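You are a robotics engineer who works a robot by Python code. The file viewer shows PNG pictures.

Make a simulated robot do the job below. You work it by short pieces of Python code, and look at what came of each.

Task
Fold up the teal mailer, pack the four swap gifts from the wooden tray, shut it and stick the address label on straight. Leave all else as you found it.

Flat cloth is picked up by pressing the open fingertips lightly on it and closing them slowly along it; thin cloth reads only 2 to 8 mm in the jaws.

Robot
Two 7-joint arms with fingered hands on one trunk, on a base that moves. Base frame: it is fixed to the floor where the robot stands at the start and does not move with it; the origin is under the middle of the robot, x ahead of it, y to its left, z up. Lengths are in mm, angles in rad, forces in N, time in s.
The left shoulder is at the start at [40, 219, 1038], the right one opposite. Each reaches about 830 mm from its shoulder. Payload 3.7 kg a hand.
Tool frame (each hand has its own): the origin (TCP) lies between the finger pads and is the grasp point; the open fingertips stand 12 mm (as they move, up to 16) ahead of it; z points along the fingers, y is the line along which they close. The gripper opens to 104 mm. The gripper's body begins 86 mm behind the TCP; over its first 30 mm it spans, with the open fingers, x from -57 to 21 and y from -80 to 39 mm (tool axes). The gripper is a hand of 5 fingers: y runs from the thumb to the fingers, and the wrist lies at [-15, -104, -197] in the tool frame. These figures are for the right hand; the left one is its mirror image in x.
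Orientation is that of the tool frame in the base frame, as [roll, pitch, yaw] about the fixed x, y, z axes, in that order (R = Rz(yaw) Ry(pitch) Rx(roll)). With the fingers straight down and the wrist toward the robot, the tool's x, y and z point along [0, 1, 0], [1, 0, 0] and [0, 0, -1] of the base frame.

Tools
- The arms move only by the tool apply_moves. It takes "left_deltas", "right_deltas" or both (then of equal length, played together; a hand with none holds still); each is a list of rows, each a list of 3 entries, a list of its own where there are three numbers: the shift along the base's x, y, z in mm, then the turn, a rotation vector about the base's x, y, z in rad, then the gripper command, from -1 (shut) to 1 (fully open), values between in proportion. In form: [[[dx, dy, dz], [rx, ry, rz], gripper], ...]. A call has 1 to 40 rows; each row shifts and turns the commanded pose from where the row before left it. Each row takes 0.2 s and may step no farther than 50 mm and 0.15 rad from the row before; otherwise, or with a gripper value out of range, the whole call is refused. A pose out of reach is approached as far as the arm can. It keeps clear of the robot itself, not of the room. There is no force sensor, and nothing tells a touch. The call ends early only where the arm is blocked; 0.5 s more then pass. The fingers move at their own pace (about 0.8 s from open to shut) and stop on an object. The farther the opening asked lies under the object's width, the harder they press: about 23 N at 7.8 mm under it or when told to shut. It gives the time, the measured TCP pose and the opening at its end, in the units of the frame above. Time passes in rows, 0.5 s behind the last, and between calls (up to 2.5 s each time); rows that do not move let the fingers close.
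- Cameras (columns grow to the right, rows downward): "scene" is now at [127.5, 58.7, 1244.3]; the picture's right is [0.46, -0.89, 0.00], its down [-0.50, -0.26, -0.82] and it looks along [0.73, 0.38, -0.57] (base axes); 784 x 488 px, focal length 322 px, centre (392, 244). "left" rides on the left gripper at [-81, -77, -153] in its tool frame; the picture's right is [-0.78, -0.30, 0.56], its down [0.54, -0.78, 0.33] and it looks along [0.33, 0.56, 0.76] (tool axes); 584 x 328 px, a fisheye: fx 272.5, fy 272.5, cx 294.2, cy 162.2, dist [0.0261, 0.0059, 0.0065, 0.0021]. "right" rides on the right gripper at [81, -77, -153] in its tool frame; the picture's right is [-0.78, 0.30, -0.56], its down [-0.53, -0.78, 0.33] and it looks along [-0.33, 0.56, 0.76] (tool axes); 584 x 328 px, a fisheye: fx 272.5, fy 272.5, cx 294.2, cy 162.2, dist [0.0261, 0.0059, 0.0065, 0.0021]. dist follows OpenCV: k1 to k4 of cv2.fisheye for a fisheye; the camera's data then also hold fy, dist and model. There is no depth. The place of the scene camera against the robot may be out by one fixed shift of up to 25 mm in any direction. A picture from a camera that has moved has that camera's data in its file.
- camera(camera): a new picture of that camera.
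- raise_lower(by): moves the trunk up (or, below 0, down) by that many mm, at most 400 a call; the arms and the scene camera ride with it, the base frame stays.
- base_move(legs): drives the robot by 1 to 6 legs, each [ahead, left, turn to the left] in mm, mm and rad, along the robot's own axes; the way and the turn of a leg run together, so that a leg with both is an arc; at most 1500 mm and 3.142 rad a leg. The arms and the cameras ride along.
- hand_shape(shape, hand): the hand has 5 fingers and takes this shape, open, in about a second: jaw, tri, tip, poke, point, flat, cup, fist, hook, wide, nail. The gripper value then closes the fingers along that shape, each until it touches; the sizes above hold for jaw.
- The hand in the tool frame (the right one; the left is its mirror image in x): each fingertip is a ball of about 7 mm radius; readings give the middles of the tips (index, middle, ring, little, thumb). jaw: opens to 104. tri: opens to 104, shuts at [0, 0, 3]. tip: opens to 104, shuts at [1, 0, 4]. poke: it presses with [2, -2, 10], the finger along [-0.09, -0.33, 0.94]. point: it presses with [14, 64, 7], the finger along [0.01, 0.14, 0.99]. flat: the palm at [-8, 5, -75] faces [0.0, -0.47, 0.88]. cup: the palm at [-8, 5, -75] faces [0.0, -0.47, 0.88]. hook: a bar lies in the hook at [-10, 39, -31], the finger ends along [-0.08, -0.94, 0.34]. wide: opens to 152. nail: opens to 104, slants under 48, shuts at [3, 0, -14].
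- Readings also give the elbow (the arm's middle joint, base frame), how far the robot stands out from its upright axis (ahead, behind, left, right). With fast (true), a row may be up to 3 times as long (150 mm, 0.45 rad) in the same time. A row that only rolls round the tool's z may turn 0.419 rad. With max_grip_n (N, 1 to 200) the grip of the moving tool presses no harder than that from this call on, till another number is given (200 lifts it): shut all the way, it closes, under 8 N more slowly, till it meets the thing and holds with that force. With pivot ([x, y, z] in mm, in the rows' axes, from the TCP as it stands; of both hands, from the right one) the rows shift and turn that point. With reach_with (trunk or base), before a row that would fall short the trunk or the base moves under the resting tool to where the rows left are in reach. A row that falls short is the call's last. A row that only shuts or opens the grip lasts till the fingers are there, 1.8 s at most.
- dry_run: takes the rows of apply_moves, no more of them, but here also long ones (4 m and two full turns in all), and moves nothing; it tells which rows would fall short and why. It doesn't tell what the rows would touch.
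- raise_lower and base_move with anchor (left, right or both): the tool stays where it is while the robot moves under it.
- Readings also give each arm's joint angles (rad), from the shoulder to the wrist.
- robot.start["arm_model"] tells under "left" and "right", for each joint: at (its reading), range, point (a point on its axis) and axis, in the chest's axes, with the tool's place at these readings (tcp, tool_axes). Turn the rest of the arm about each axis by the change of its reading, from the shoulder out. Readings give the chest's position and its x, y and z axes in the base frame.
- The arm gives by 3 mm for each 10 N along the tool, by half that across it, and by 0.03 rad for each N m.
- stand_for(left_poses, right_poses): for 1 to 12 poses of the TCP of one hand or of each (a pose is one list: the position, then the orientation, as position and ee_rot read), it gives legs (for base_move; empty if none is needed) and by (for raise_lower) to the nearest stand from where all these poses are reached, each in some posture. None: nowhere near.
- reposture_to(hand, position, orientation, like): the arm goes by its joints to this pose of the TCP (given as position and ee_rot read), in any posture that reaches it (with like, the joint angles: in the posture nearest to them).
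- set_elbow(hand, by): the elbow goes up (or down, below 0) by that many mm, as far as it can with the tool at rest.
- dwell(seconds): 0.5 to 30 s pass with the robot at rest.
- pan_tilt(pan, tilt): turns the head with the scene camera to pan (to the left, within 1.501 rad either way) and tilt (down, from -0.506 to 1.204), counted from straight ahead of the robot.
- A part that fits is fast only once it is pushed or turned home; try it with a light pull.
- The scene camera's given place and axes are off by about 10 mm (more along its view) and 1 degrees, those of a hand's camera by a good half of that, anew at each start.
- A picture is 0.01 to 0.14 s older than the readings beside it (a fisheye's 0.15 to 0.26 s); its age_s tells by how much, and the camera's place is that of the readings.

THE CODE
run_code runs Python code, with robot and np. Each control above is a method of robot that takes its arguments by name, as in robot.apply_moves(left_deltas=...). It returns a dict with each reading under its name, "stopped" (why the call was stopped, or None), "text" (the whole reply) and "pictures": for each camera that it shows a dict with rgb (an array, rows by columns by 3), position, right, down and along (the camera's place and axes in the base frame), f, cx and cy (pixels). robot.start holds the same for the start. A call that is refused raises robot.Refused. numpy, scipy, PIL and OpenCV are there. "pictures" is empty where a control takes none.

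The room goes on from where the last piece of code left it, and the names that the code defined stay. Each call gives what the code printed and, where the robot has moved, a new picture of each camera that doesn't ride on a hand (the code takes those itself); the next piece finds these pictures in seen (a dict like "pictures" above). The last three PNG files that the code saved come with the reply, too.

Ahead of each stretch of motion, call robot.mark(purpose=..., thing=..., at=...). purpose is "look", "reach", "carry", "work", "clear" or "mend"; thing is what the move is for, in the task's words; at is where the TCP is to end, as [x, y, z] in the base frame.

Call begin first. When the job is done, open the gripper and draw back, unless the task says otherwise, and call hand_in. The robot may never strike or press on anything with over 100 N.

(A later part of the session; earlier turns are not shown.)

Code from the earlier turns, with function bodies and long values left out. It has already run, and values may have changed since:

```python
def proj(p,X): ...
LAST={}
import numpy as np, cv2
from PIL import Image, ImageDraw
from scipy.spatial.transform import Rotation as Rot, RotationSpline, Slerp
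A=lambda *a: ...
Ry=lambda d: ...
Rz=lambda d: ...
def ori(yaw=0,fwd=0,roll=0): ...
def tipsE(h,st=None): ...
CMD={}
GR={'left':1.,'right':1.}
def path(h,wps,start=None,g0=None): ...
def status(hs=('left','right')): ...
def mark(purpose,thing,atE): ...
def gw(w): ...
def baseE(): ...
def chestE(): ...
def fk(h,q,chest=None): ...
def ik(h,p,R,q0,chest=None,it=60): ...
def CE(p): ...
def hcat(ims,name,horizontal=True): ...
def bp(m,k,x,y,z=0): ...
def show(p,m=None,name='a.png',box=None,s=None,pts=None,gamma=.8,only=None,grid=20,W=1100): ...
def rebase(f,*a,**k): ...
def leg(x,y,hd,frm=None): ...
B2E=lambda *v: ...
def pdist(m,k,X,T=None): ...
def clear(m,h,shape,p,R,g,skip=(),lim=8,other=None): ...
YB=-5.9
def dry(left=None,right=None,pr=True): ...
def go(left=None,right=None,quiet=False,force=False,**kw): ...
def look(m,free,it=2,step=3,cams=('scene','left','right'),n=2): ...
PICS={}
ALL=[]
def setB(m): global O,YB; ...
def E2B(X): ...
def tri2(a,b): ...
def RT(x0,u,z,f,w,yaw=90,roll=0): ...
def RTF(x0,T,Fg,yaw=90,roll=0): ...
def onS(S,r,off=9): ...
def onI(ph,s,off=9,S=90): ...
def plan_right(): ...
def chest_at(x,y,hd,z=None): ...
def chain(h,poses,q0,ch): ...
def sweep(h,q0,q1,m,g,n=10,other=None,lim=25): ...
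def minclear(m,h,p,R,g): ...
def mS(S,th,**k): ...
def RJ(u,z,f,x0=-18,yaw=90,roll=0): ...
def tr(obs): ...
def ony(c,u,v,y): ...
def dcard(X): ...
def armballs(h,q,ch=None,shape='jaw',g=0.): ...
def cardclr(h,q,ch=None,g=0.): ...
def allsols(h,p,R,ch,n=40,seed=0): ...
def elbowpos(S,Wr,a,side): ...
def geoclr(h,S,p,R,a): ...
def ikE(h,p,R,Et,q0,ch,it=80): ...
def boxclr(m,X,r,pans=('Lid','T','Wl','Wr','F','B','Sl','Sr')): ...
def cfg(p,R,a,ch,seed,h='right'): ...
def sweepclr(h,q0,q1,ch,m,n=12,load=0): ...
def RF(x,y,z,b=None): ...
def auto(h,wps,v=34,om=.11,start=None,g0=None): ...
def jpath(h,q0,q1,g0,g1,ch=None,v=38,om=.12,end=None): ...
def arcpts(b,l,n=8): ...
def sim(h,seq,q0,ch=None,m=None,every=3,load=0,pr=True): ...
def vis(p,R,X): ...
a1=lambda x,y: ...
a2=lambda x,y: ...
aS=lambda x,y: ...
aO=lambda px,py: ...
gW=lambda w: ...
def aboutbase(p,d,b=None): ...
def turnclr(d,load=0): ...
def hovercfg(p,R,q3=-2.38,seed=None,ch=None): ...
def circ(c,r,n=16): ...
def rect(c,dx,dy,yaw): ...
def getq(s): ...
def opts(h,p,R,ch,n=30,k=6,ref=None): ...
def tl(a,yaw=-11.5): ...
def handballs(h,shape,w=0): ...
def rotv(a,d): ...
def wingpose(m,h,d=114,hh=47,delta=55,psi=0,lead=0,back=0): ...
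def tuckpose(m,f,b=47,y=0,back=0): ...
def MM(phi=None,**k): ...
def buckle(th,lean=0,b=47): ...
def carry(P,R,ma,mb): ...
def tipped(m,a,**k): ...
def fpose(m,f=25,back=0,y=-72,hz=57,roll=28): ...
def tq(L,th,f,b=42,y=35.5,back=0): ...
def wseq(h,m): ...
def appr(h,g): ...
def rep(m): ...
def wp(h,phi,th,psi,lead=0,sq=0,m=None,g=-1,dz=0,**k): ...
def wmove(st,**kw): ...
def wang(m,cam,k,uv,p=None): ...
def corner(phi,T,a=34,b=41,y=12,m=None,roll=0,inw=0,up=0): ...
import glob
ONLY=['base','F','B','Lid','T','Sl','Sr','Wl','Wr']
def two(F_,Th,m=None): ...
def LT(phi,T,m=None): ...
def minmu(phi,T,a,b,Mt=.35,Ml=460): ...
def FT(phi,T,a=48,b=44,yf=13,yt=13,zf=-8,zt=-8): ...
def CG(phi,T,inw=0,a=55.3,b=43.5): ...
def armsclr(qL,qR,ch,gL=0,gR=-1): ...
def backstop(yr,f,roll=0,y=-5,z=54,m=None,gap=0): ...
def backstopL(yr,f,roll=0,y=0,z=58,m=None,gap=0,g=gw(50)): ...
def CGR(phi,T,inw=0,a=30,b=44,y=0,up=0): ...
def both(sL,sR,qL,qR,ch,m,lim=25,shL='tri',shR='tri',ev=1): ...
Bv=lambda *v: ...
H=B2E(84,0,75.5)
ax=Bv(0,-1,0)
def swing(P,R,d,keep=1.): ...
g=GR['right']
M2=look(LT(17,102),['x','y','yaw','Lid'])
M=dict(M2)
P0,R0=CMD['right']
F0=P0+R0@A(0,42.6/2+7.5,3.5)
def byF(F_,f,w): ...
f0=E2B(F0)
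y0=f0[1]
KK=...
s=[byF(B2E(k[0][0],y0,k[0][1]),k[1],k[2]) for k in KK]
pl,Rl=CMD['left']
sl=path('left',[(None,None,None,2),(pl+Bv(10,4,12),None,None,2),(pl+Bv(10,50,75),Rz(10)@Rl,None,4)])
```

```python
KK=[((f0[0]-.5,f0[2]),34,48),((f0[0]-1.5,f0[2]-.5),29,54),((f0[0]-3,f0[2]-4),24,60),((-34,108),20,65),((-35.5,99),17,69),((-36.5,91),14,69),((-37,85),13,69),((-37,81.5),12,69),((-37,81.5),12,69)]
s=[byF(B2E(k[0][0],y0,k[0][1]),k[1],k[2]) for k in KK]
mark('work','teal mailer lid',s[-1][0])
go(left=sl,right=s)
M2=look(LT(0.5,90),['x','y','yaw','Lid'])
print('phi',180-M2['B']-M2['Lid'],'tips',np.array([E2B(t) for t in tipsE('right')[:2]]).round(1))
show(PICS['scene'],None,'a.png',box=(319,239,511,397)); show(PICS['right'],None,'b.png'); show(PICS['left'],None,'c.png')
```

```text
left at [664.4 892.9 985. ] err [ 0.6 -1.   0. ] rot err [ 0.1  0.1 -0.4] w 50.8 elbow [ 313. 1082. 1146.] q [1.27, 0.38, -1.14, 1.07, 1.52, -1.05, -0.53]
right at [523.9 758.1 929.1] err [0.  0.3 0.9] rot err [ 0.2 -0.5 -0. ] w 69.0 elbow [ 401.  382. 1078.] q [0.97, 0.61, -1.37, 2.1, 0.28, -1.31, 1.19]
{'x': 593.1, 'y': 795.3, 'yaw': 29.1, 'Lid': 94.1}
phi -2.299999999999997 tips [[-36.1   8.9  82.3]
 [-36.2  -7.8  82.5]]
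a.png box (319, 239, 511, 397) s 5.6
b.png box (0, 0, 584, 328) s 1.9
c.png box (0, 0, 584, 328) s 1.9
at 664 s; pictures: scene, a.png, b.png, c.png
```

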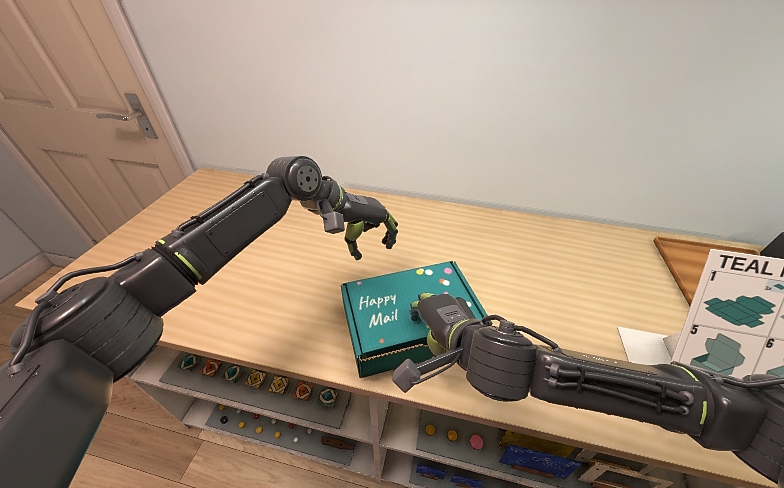

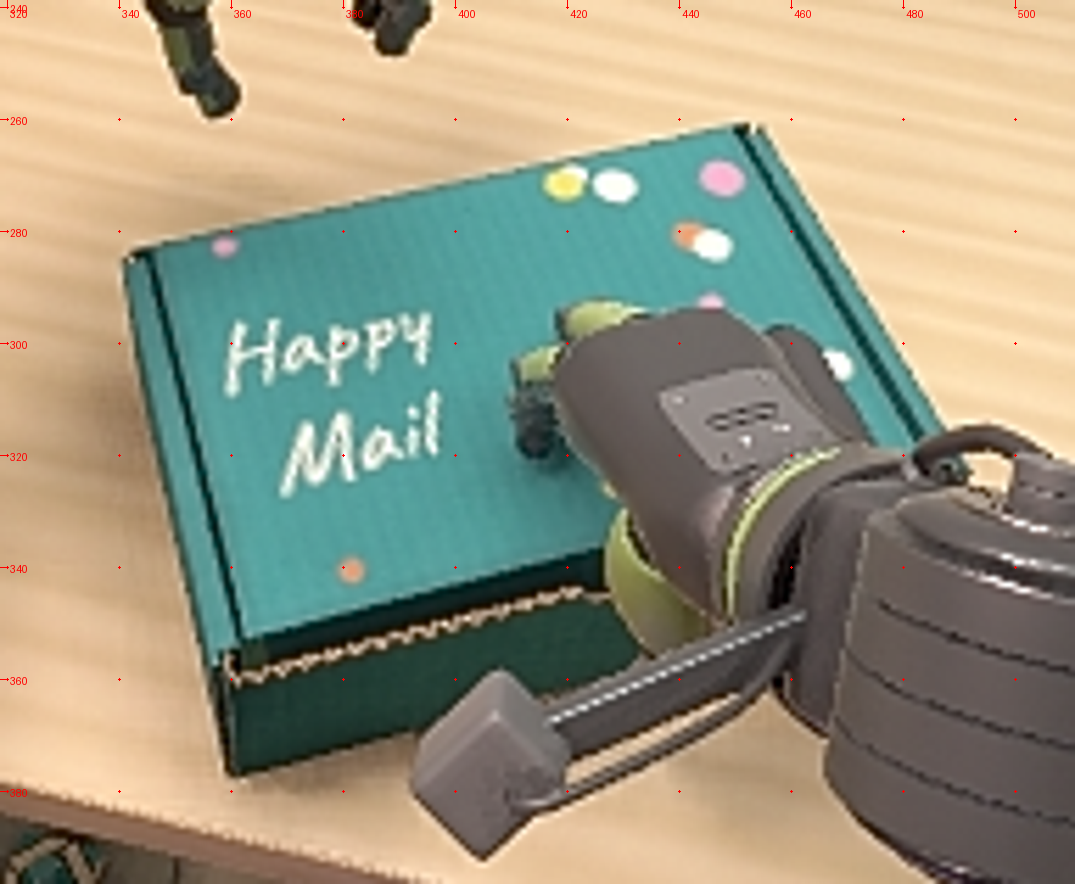

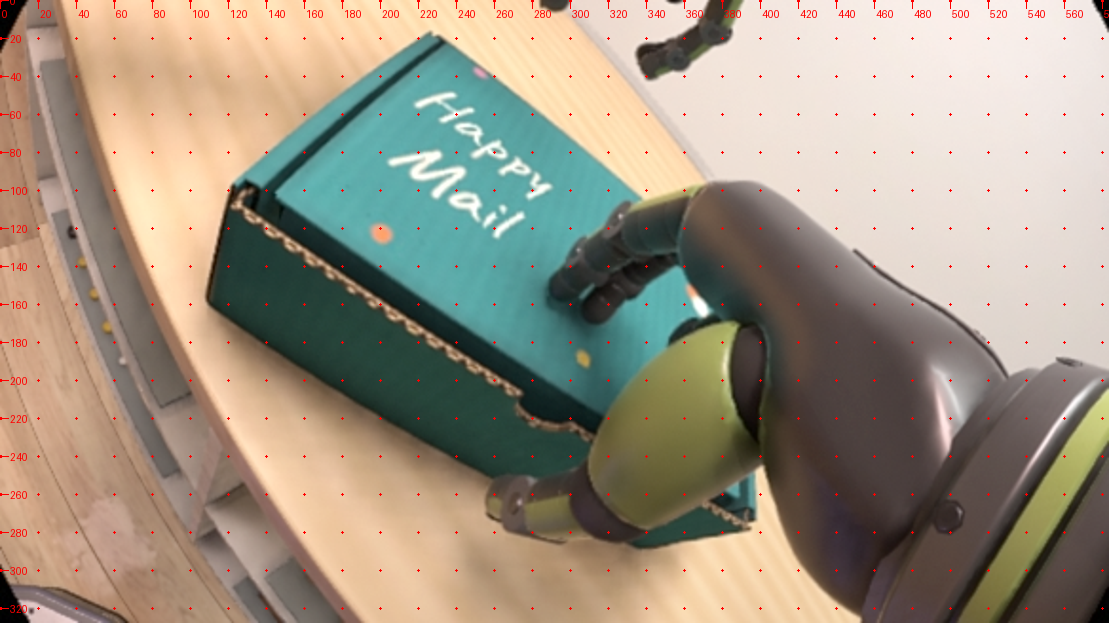

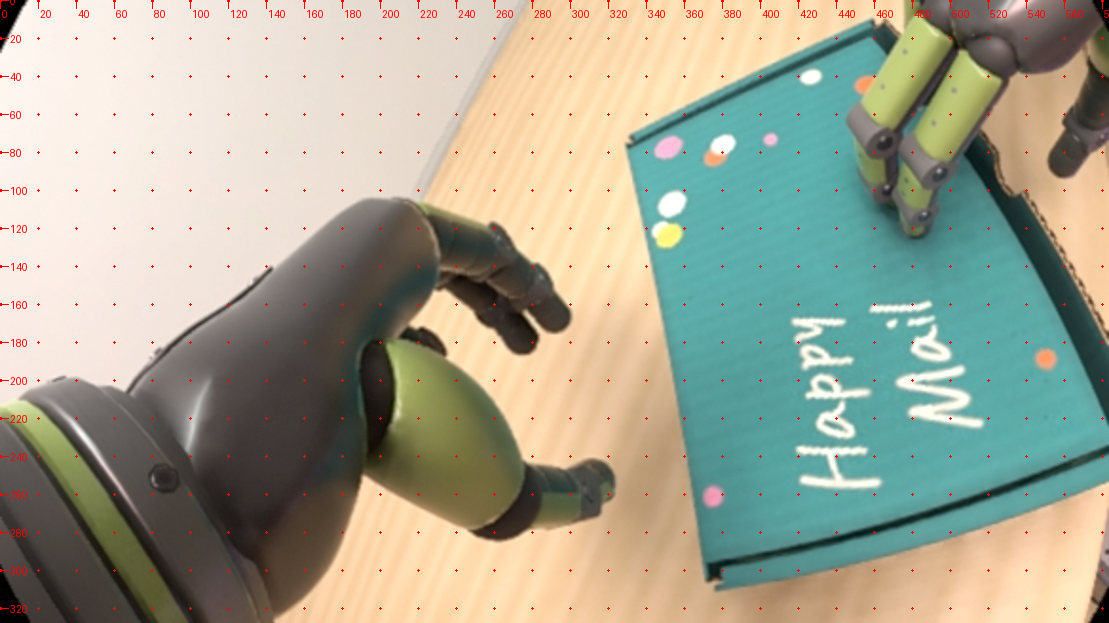

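```python
M=dict(M2,Lid=92.3,T=88,F=84.5); setB(M)
def labR(yaw,f,sw): return ori(yaw,f)@Ry(sw)
for sw in(25,-25): print(sw,(labR(-3,55,sw)@A(-15,-104,-197)).round(0),(labR(-3,55,sw)@A(81,-77,-153)).round(0))
```

```text
25 [-206.  -86.   14.] [-185.   18.   36.]
-25 [-207.   81.   21.] [-122.  145.   -3.]
at 664 s; pictures: none, as the robot has not moved
```

```python
qR0=A(LAST['right_joint angles']); qL0=A(LAST['left_joint angles'])
Rg=labR(-3,55,25); pg=A(889,-116,926)
for b,cz in[((130,40,12),1228),((165,40,12),1228),((185,40,12),1228),((165,40,20),1228),((165,40,12),1150),((130,40,12),1150)]:
    ch=chest_at(*b,cz); print(b,cz)
    for nm,p in(('grasp',pg),('pre',pg+A(-70,-5,8)),('pull',pg+A(-100,0,60)),('high',pg+A(-130,-60,150))):
        q,e=ik('right',p,Rg,A(.8,.5,-1.2,1.4,-.2,-.5,1.2),ch,it=100)
        print('   ',nm,q.round(2).tolist(),'e %.2f'%e,'elb',fk('right',q,ch)[2][3].round(0),'card %.0f'%cardclr('right',q,ch))
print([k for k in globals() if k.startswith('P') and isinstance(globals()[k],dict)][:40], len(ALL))
print(sorted(glob.glob('/workdir/runs/start0/*.png'))[:60])
```

```text
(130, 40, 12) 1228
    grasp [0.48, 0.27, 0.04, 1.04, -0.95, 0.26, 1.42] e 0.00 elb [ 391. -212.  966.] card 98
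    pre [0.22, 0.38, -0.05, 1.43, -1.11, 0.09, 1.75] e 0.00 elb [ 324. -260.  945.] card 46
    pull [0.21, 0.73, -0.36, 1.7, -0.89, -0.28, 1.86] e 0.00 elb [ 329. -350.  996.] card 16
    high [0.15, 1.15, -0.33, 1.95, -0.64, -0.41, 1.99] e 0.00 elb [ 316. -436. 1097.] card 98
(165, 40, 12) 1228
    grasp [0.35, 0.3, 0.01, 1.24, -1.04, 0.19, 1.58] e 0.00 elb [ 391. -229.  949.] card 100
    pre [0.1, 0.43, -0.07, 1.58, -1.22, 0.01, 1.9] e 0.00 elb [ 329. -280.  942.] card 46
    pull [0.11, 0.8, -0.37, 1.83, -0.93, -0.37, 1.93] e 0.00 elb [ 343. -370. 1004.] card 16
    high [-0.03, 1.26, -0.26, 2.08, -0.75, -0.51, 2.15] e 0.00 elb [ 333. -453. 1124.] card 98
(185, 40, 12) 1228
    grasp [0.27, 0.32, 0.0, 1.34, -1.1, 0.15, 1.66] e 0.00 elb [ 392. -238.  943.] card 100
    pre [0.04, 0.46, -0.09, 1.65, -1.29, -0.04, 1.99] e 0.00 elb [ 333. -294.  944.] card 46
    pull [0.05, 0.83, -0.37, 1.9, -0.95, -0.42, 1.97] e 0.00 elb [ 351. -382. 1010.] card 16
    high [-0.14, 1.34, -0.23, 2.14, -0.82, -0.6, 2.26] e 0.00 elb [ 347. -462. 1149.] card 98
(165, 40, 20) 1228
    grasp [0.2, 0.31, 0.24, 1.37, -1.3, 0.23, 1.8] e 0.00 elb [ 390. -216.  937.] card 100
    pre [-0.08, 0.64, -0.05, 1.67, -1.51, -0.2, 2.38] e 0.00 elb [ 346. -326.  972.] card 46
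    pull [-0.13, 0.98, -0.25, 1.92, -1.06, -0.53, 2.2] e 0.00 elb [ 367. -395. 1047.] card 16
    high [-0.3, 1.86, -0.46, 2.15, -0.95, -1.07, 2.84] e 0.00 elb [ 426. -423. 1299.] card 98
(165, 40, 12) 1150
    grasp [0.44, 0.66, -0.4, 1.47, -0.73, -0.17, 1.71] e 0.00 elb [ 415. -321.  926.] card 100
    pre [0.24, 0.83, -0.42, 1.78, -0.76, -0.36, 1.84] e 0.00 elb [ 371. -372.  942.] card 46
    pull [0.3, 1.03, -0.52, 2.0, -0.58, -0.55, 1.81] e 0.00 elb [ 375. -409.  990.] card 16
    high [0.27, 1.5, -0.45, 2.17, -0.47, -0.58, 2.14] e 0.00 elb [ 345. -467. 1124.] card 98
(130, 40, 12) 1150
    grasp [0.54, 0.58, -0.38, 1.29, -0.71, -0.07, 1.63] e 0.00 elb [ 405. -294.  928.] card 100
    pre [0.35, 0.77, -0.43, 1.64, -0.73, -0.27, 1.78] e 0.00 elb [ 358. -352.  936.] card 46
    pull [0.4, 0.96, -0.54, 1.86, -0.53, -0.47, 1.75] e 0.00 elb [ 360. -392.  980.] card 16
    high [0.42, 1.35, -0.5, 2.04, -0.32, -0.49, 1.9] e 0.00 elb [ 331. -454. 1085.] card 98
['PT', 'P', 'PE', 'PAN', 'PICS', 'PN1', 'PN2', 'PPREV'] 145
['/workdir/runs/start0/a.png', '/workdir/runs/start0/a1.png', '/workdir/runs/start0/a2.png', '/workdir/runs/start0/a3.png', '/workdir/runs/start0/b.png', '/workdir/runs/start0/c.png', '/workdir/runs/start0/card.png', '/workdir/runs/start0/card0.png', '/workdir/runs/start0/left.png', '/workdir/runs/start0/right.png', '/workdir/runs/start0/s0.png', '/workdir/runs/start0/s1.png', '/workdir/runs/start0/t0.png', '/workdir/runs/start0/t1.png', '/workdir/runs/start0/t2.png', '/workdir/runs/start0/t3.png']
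at 664 s; pictures: none, as the robot has not moved
```

View /workdir/runs/start0/card.png

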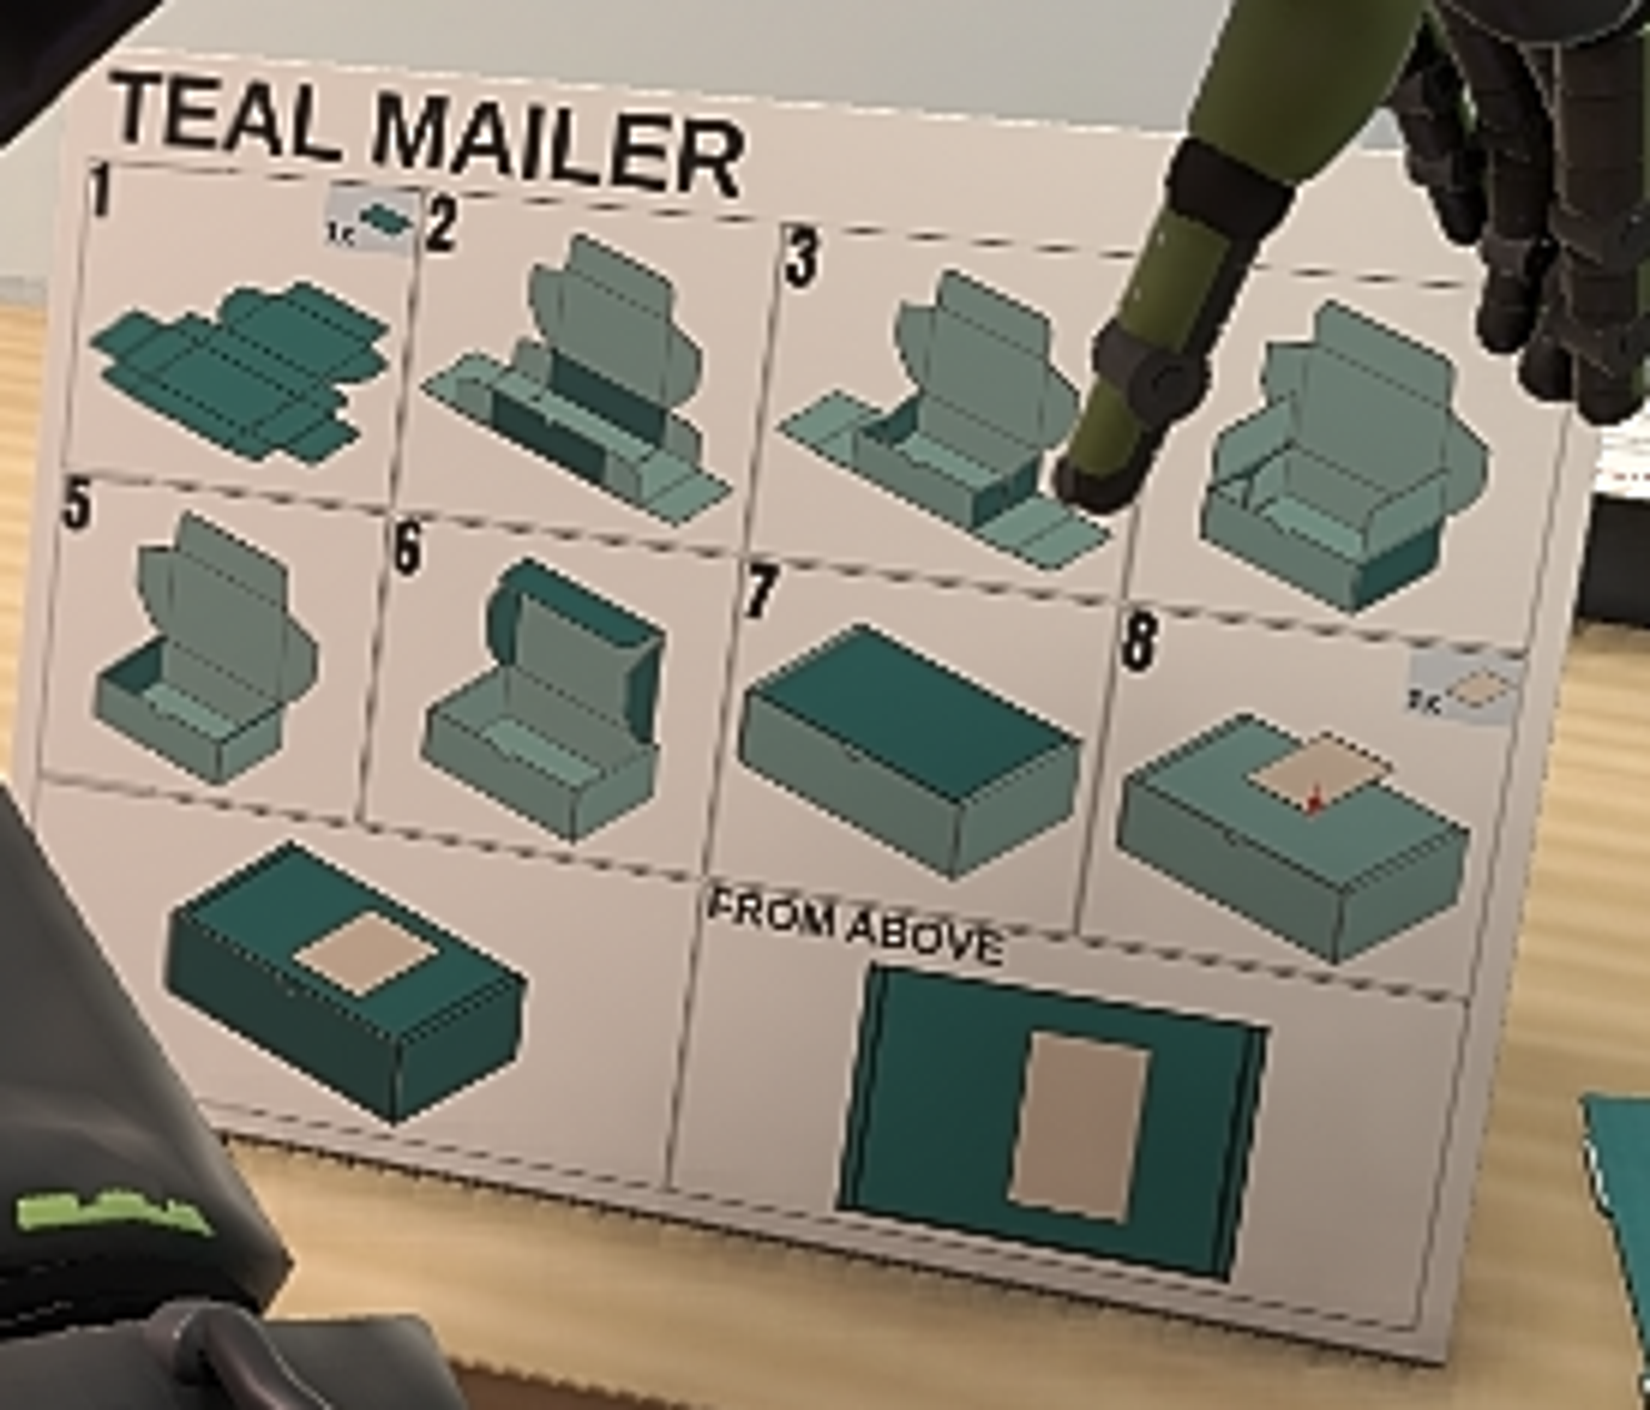

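View /workdir/runs/start0/card0.png

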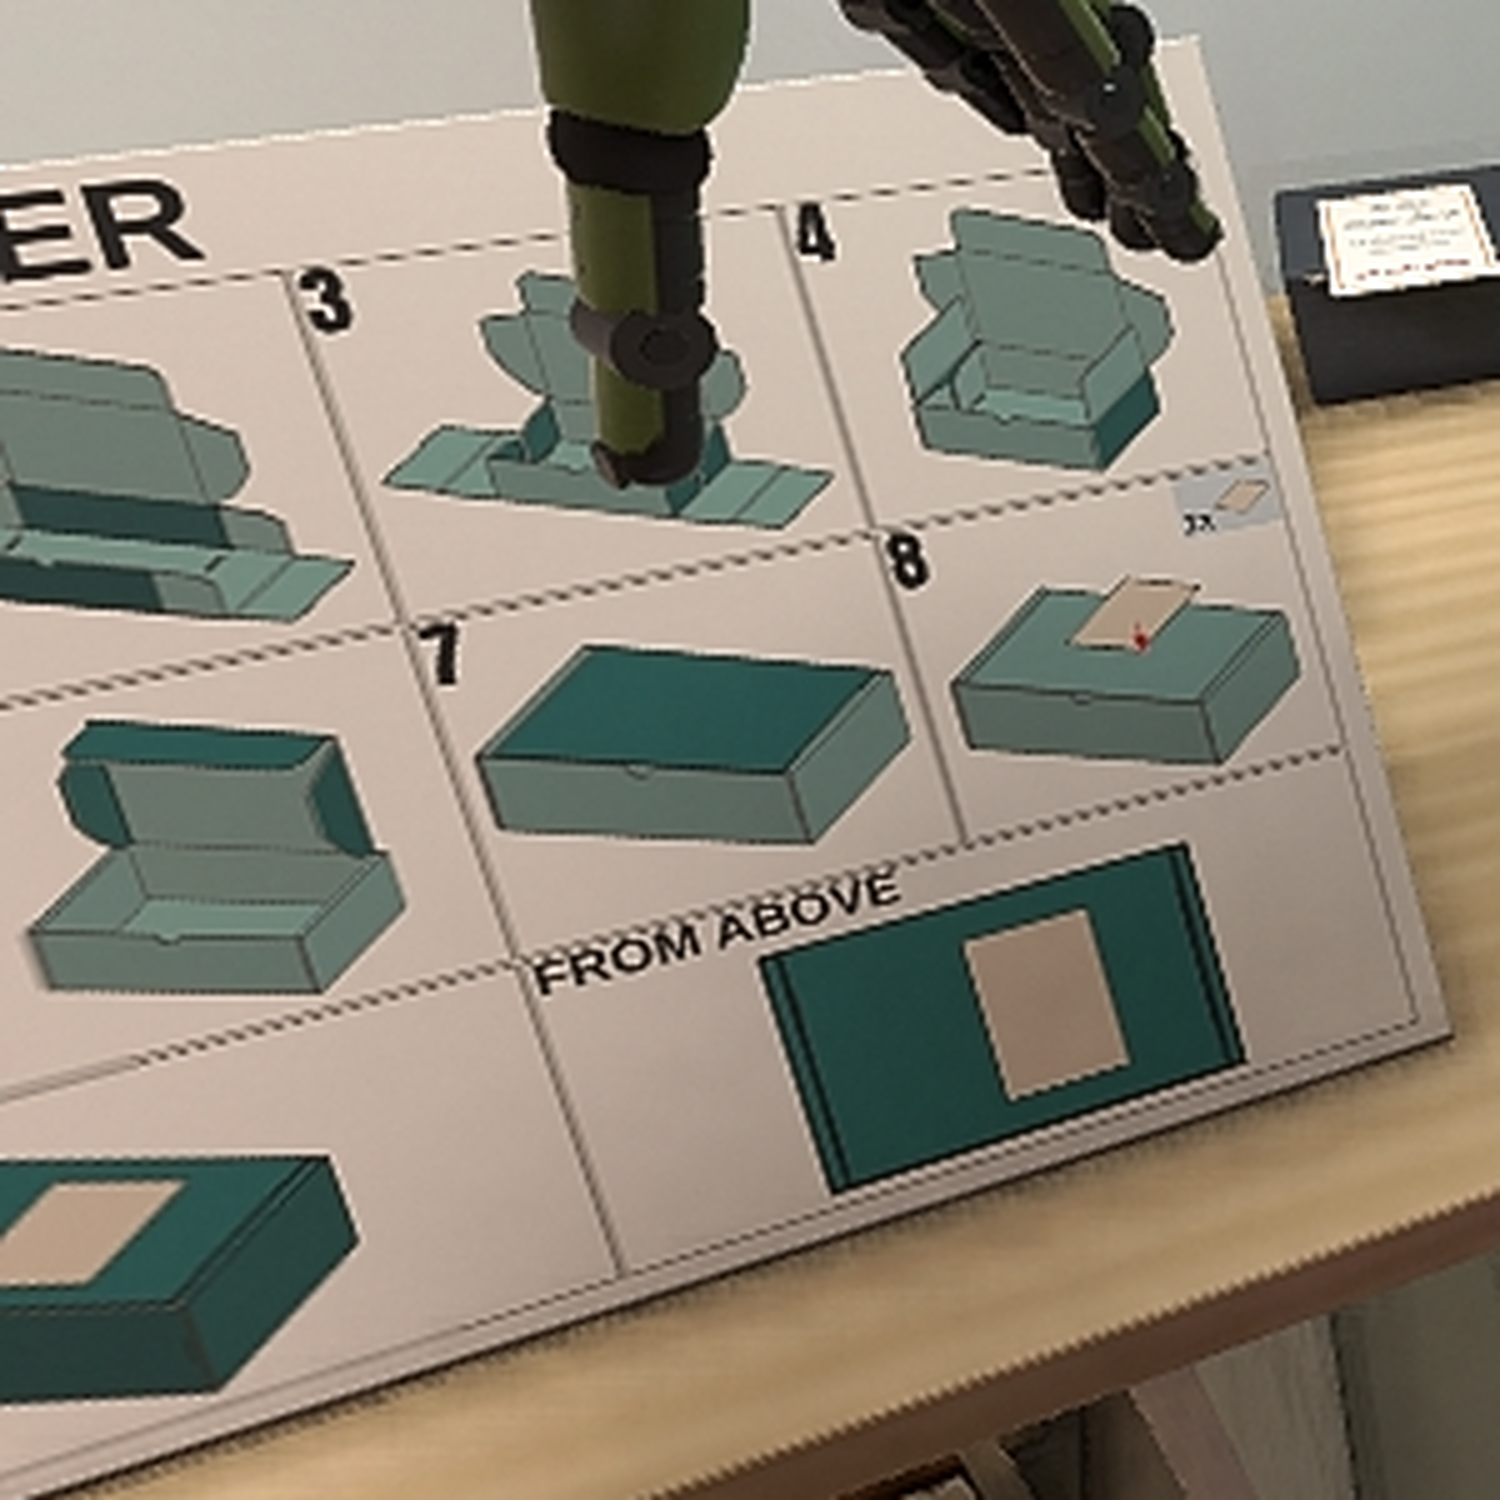

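```python
cands=[]
allp=[p for ps in ALL for p in ps]+[v for v in globals().values() if isinstance(v,dict) and 'rgb' in v]
for i,p in enumerate(allp):
    try:
        c=CE(p); X=A(900,-116,926); d=X-c['position']; uv=proj(c,X[None])[0]; H_,W_=p['rgb'].shape[:2]
        if d@c['along']>0 and 20<uv[0]<W_-20 and 20<uv[1]<H_-20: cands.append((float(np.linalg.norm(d)),i,p.get('cam'),c['position'].round(0),uv.round(0)))
    except Exception as e: pass
cands.sort(key=lambda a:a[0])
for c in cands[:25]: print(c)
```

```text
(303.1655377010973, 488, 'right', array([1016.,  123., 1072.]), array([381., 231.]))
(312.982608382033, 513, 'right', array([ 821.,  176., 1007.]), array([491., 282.]))
(476.5384276068579, 518, 'left', array([ 682.,   43., 1319.]), array([386., 131.]))
(532.7206839340312, 524, 'left', array([ 697.,  161., 1334.]), array([343., 104.]))
(533.5363142149263, 526, 'left', array([ 699.,  159., 1337.]), array([346., 105.]))
(535.9476750883315, 527, 'left', array([ 695.,  160., 1337.]), array([341., 107.]))
(605.006436417337, 433, 'left', array([ 408.,   32., 1245.]), array([208., 134.]))
(607.407081583568, 430, 'left', array([ 406.,   29., 1249.]), array([210., 139.]))
(669.3304258249378, 449, 'right', array([ 269., -337.,  889.]), array([ 28., 238.]))
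(689.0169358430142, 444, 'right', array([ 259., -351.,  830.]), array([ 78., 179.]))
(690.4046297864702, 447, 'right', array([ 266., -347.,  779.]), array([ 95., 158.]))
(711.9420516778829, 522, 'scene', array([ 424., -111., 1455.]), array([106., 428.]))
(714.5775428936726, 515, 'scene', array([ 421., -110., 1457.]), array([106., 428.]))
(714.9188731269728, 529, 'scene', array([ 420., -115., 1456.]), array([102., 429.]))
(729.4314958189035, 523, 'scene', array([1054.,  442., 1370.]), array([563., 224.]))
(734.3916399305818, 516, 'scene', array([ 885.,  432., 1414.]), array([311., 312.]))
(749.2765668822731, 512, 'scene', array([ 995.,  480., 1371.]), array([586., 226.]))
(763.967180054872, 441, 'right', array([ 185., -350.,  794.]), array([ 96., 154.]))
(776.9730542102462, 517, 'left', array([ 249., -112., 1350.]), array([142., 277.]))
(829.8343192405227, 429, 'scene', array([ 141.,  -51., 1256.]), array([281., 182.]))
(834.4795706385279, 443, 'scene', array([ 129.,  -66., 1242.]), array([202., 154.]))
(834.5136141209907, 438, 'scene', array([ 130.,  -64., 1243.]), array([202., 154.]))
(834.8969089548252, 448, 'scene', array([ 129.,  -66., 1243.]), array([202., 155.]))
(834.9443805525451, 446, 'scene', array([ 129.,  -65., 1243.]), array([202., 154.]))
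(835.133715163114, 440, 'scene', array([ 129.,  -66., 1243.]), array([202., 154.]))
at 664 s; pictures: none, as the robot has not moved
```

```python
ims=[]
for i,hw in((488,70),(513,70),(518,50),(433,45),(449,40),(429,35)):
    p=allp[i]; c=CE(p); uv=proj(c,A(930,-116,910)[None])[0]; H_,W_=p['rgb'].shape[:2]
    b=(int(max(0,uv[0]-hw)),int(max(0,uv[1]-hw)),int(min(W_,uv[0]+hw)),int(min(H_,uv[1]+hw)))
    im=Image.fromarray((255*(p['rgb']/255.)**.75).astype(np.uint8)).crop(b); k=520/(2*hw); ims.append(im.resize((int(im.width*k),int(im.height*k)),Image.BICUBIC))
hcat(ims[:3],'a.png'); hcat(ims[3:],'b.png')
```

```text
at 664 s; pictures: a.png, b.png
```

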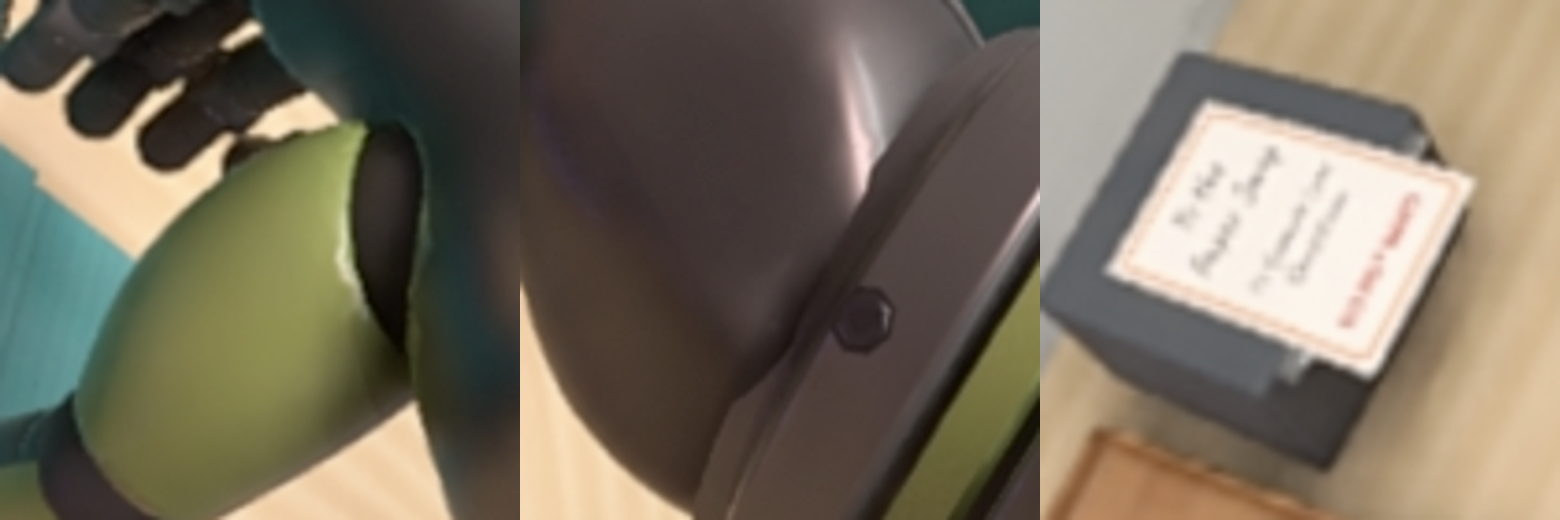

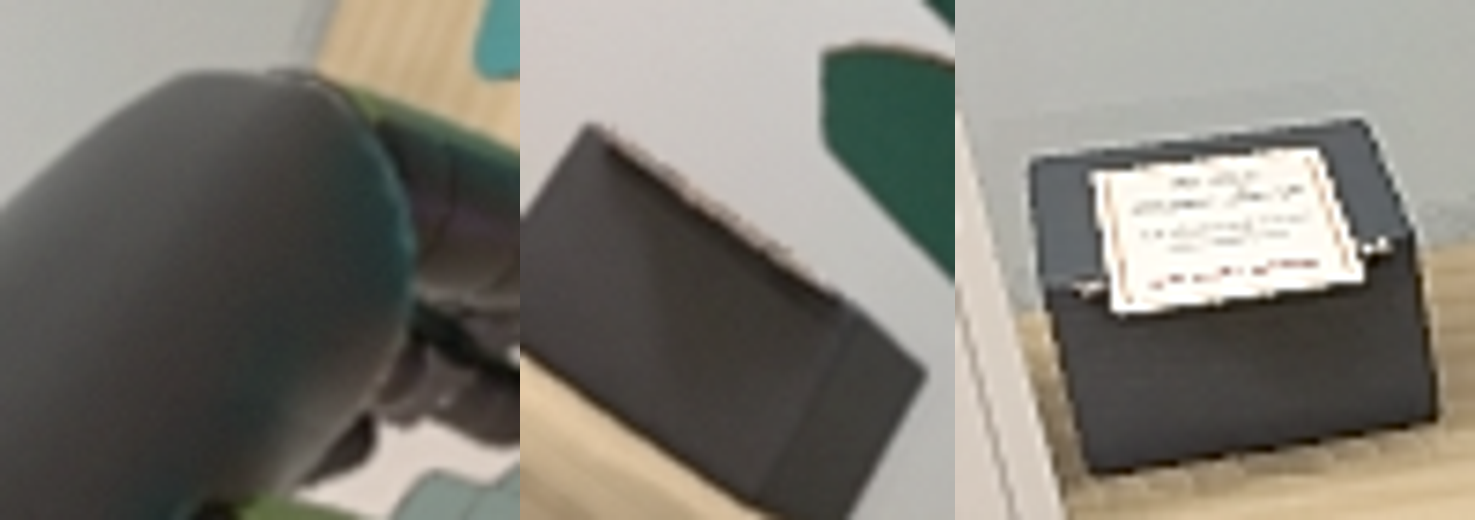

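```python
b0=baseE(); bD=(150,45,b0[2]); dD=A(bD[0]-b0[0],bD[1]-b0[1],0)
pT=A(770,-175,1195)-dD; print(pT)
pr,Rr=CMD['right']; pl,Rl=CMD['left']
Rg=labR(-3,56,25)
sR=auto('right',[(pr+A(0,0,22),Rr,GR['right'],2),(A(560,700,1090),Slerp([0,1],Rot.from_matrix([Rr,Rg]))(.35).as_matrix(),gw(50)),(pT,Rg,gw(36))],v=40,om=.12)
sL=auto('left',[(A(645,905,1200),Rl,GR['left'],8)])
qL,qR=both(sL,sR,qL0,qR0,chestE(),M,lim=15,ev=2); print(qL.round(2),qR.round(2).tolist())
for t in np.linspace(0,1,9):
    c_=chest_at(*(b0+(A(bD)-b0)*t),1228); print('%.2f'%t,round(cardclr('left',qL,c_)),round(cardclr('right',qR,c_)),end=' | ')
print(); dry(sL,sR)
```

```text
[ 683.9  477.9 1195. ]
0 [108.  54. 160.] [-79.   1.  84.] arms 139 card 134 mg 0.81 0.40  [] ['Lid-middle 5']
2 [106.  59. 214.] [-78.  -6. 125.] arms 144 card 137 mg 0.83 0.32  [] []
4 [103.  64. 267.] [-76. -44. 207.] arms 155 card 156 mg 0.76 0.20  [] []
6 [100.  68. 321.] [-75. -92. 260.] arms 185 card 186 mg 0.67 0.15  [] []
8 [ 99.  71. 348.] [ -74. -154.  299.] arms 230 card 220 mg 0.63 0.15  [] []
10 [ 99.  71. 348.] [ -74. -231.  329.] arms 292 card 168 mg 0.63 0.24  [] []
12 [ 99.  71. 348.] [ -75. -321.  343.] arms 374 card 106 mg 0.63 0.43  [] []
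[ 1.6  0.4 -1.1  1.1  1.6 -1.4 -0.4] [0.78, 1.46, -0.81, 2.08, -0.25, -0.51, 1.95]
0.00 513 109 | 0.12 434 60 | 0.25 355 57 | 0.38 278 57 | 0.50 206 57 | 0.62 145 60 | 0.75 112 63 | 0.88 89 82 | 1.00 94 141 | 
dry: ['every row is in reach']
at 664 s; pictures: scene
```

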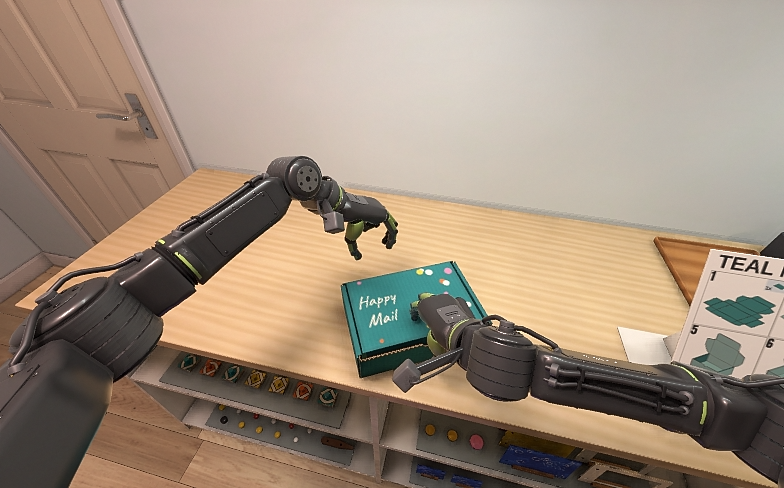

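```python
pT=A(805,-175,1188)-dD
sR=auto('right',[(pr+A(0,0,22),Rr,GR['right'],2),(A(610,700,1085),Slerp([0,1],Rot.from_matrix([Rr,Rg]))(.35).as_matrix(),gw(50)),(pT,Rg,gw(36))],v=40,om=.12)
qL,qR=both(sL,sR,qL0,qR0,chestE(),M,lim=15,ev=4); print(qR.round(2).tolist())
mark('clear','teal mailer lid',pT)
go(left=sL,right=sR)
M2=look(dict(M,Lid=91),['x','y','yaw'],cams=('scene','left'))
show(PICS['scene'],None,'a.png',box=(319,239,511,397)); show(PICS['scene'],M2,'b.png',only=['F','Lid','Sl','Sr','B']); show(PICS['left'],None,'c.png')
```

```text
0 [108.  54. 160.] [-79.   1.  85.] arms 139 card 133 mg 0.81 0.40  [] ['Lid-middle 6']
4 [103.  64. 267.] [-53. -43. 179.] arms 137 card 149 mg 0.76 0.32  [] []
8 [ 99.  71. 348.] [ -24. -145.  270.] arms 200 card 187 mg 0.63 0.35  [] []
12 [ 99.  71. 348.] [ -37. -294.  327.] arms 333 card 115 mg 0.63 0.49  [] []
13 [ 99.  71. 348.] [ -44. -338.  336.] arms 365 card 90 mg 0.63 0.57  [] []
[0.75, 1.33, -0.72, 1.94, -0.16, -0.44, 1.78]
left at [ 645.2  902.1 1201. ] err [ 0.2 -2.9  1. ] rot err [ 0.2  0.2 -0.4] w 50.8 elbow [ 322. 1087. 1257.] q [1.64, 0.39, -1.07, 1.04, 1.63, -1.38, -0.39]
right at [ 717.1  478.5 1186.3] err [-1.8  0.6 -1.7] rot err [-0.1  0.4  0.1] w 36.6 elbow [ 278.  213. 1172.] q [0.74, 1.34, -0.73, 1.95, -0.17, -0.44, 1.79]
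{'x': 594.1, 'y': 794.5, 'yaw': 29.0}
a.png box (319, 239, 511, 397) s 5.6
b.png box (320, 239, 511, 396) s 5.6
c.png box (0, 0, 584, 328) s 1.9
at 667 s; pictures: scene, a.png, b.png, c.png
```

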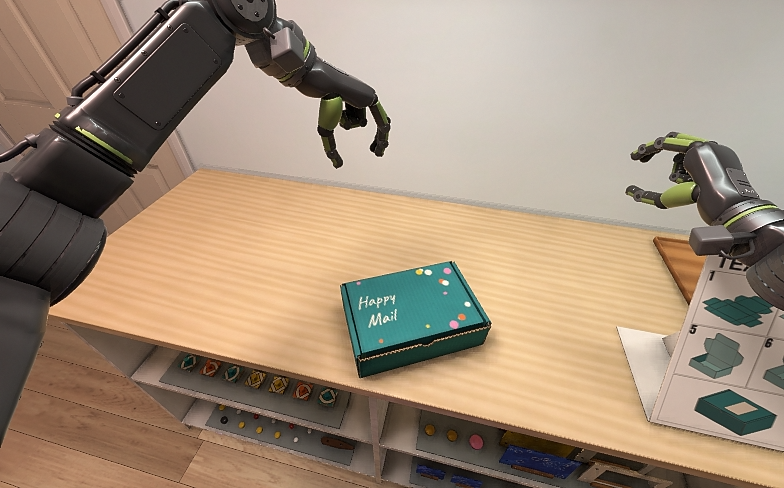

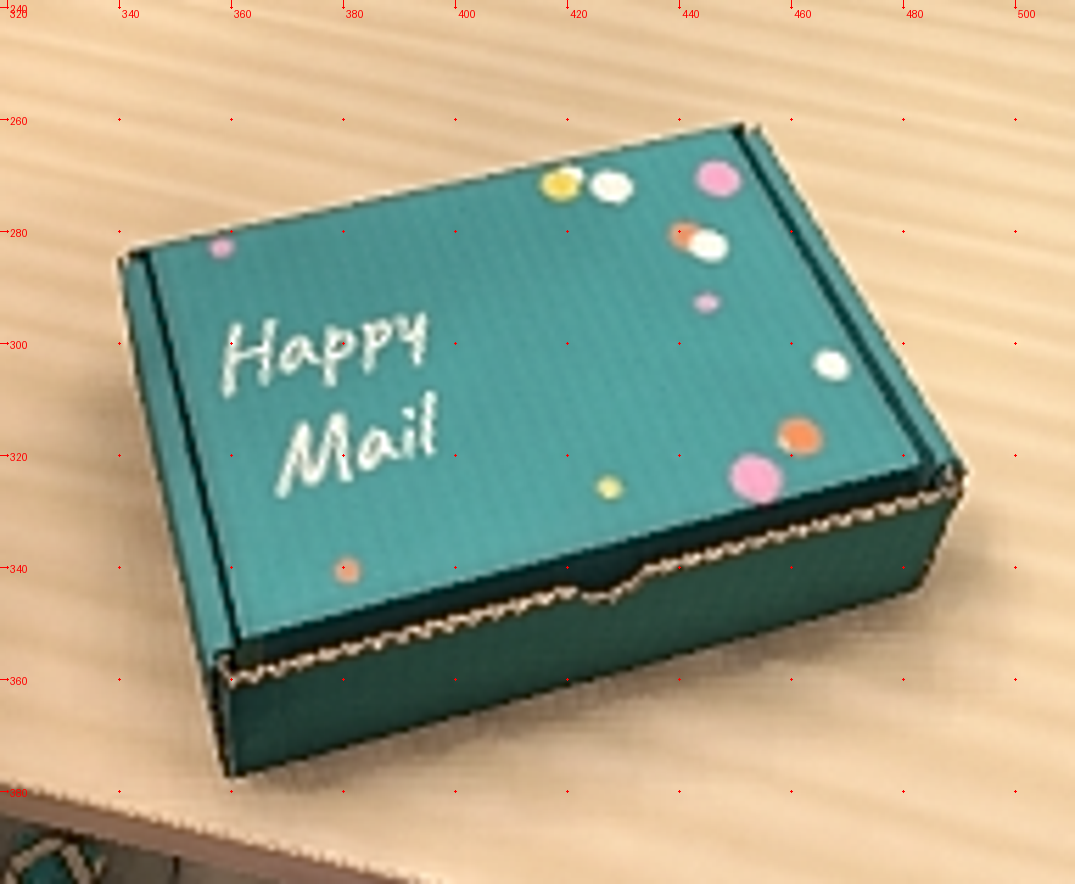

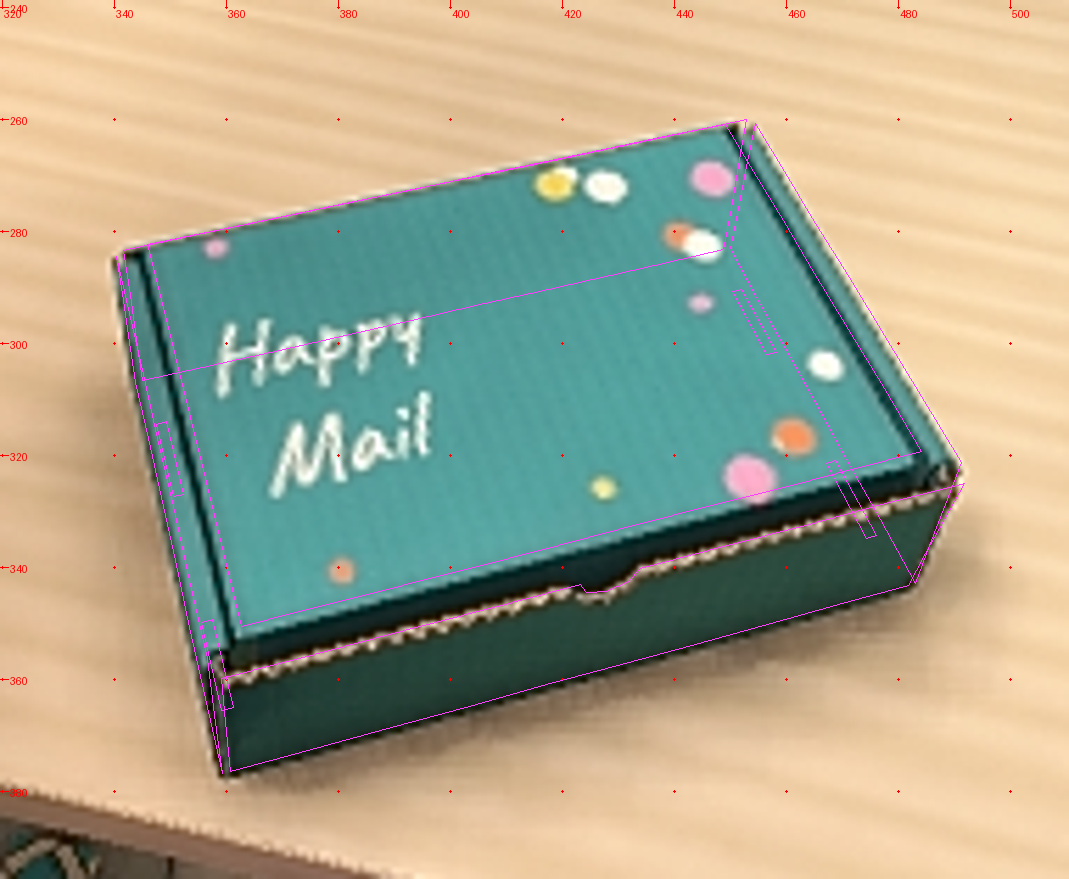

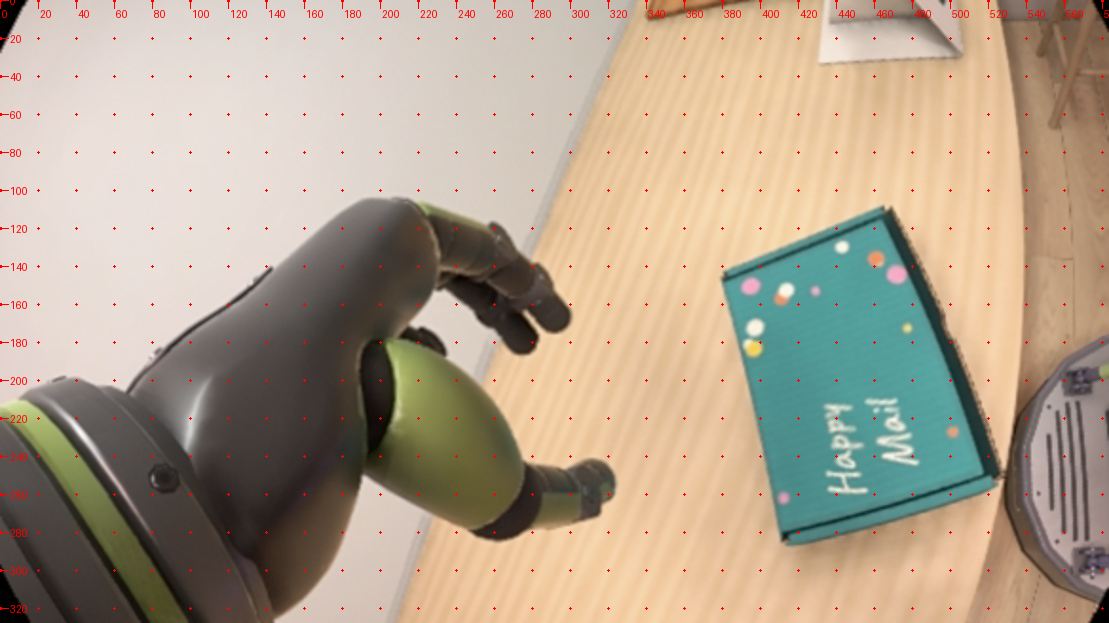

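```python
SHUT=dict(PICS); M=dict(M2,Lid=92); setB(M)
qL=A(LAST['left_joint angles']); qR=A(LAST['right_joint angles']); b0=baseE(); cz=chestE()[0][2]
cl=[(round(cardclr('left',qL,chest_at(*(b0+(A(bD)-b0)*t),cz))),round(cardclr('right',qR,chest_at(*(b0+(A(bD)-b0)*t),cz),g=GR['right']))) for t in np.linspace(0,1,17)]
print(cl); l=leg(*bD); print(l)
assert min(min(c) for c in cl)>40
mark('reach','address label',A(889,-116,926))
rebase(robot.base_move,legs=[l]); status()
look(M,None)
PICS['scene']['rgb'].shape
show(PICS['left'],None,'b.png'); show(PICS['right'],None,'c.png')
```

```text
[(512, 90), (472, 71), (432, 53), (393, 53), (354, 54), (315, 56), (277, 59), (241, 61), (205, 64), (173, 63), (144, 63), (123, 62), (112, 64), (94, 77), (90, 94), (93, 104), (95, 124)]
[-55.13469819585015, -656.2496808501434, 0.0]
None [147.9  34.6  12.4] 1229.8
left at [ 733.6  237.6 1201.7] err [0. 0. 0.] rot err [0. 0. 0.] w 50.8 elbow [ 412.  422. 1257.] q [1.64, 0.39, -1.07, 1.04, 1.63, -1.38, -0.39]
right at [ 804.2 -188.5 1184.3] err [0. 0. 0.] rot err [0. 0. 0.] w 36.6 elbow [ 367. -455. 1174.] q [0.73, 1.34, -0.71, 1.95, -0.2, -0.44, 1.81]
b.png box (0, 0, 584, 328) s 1.9
c.png box (0, 0, 584, 328) s 1.9
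at 672 s; pictures: scene, b.png, c.png
```

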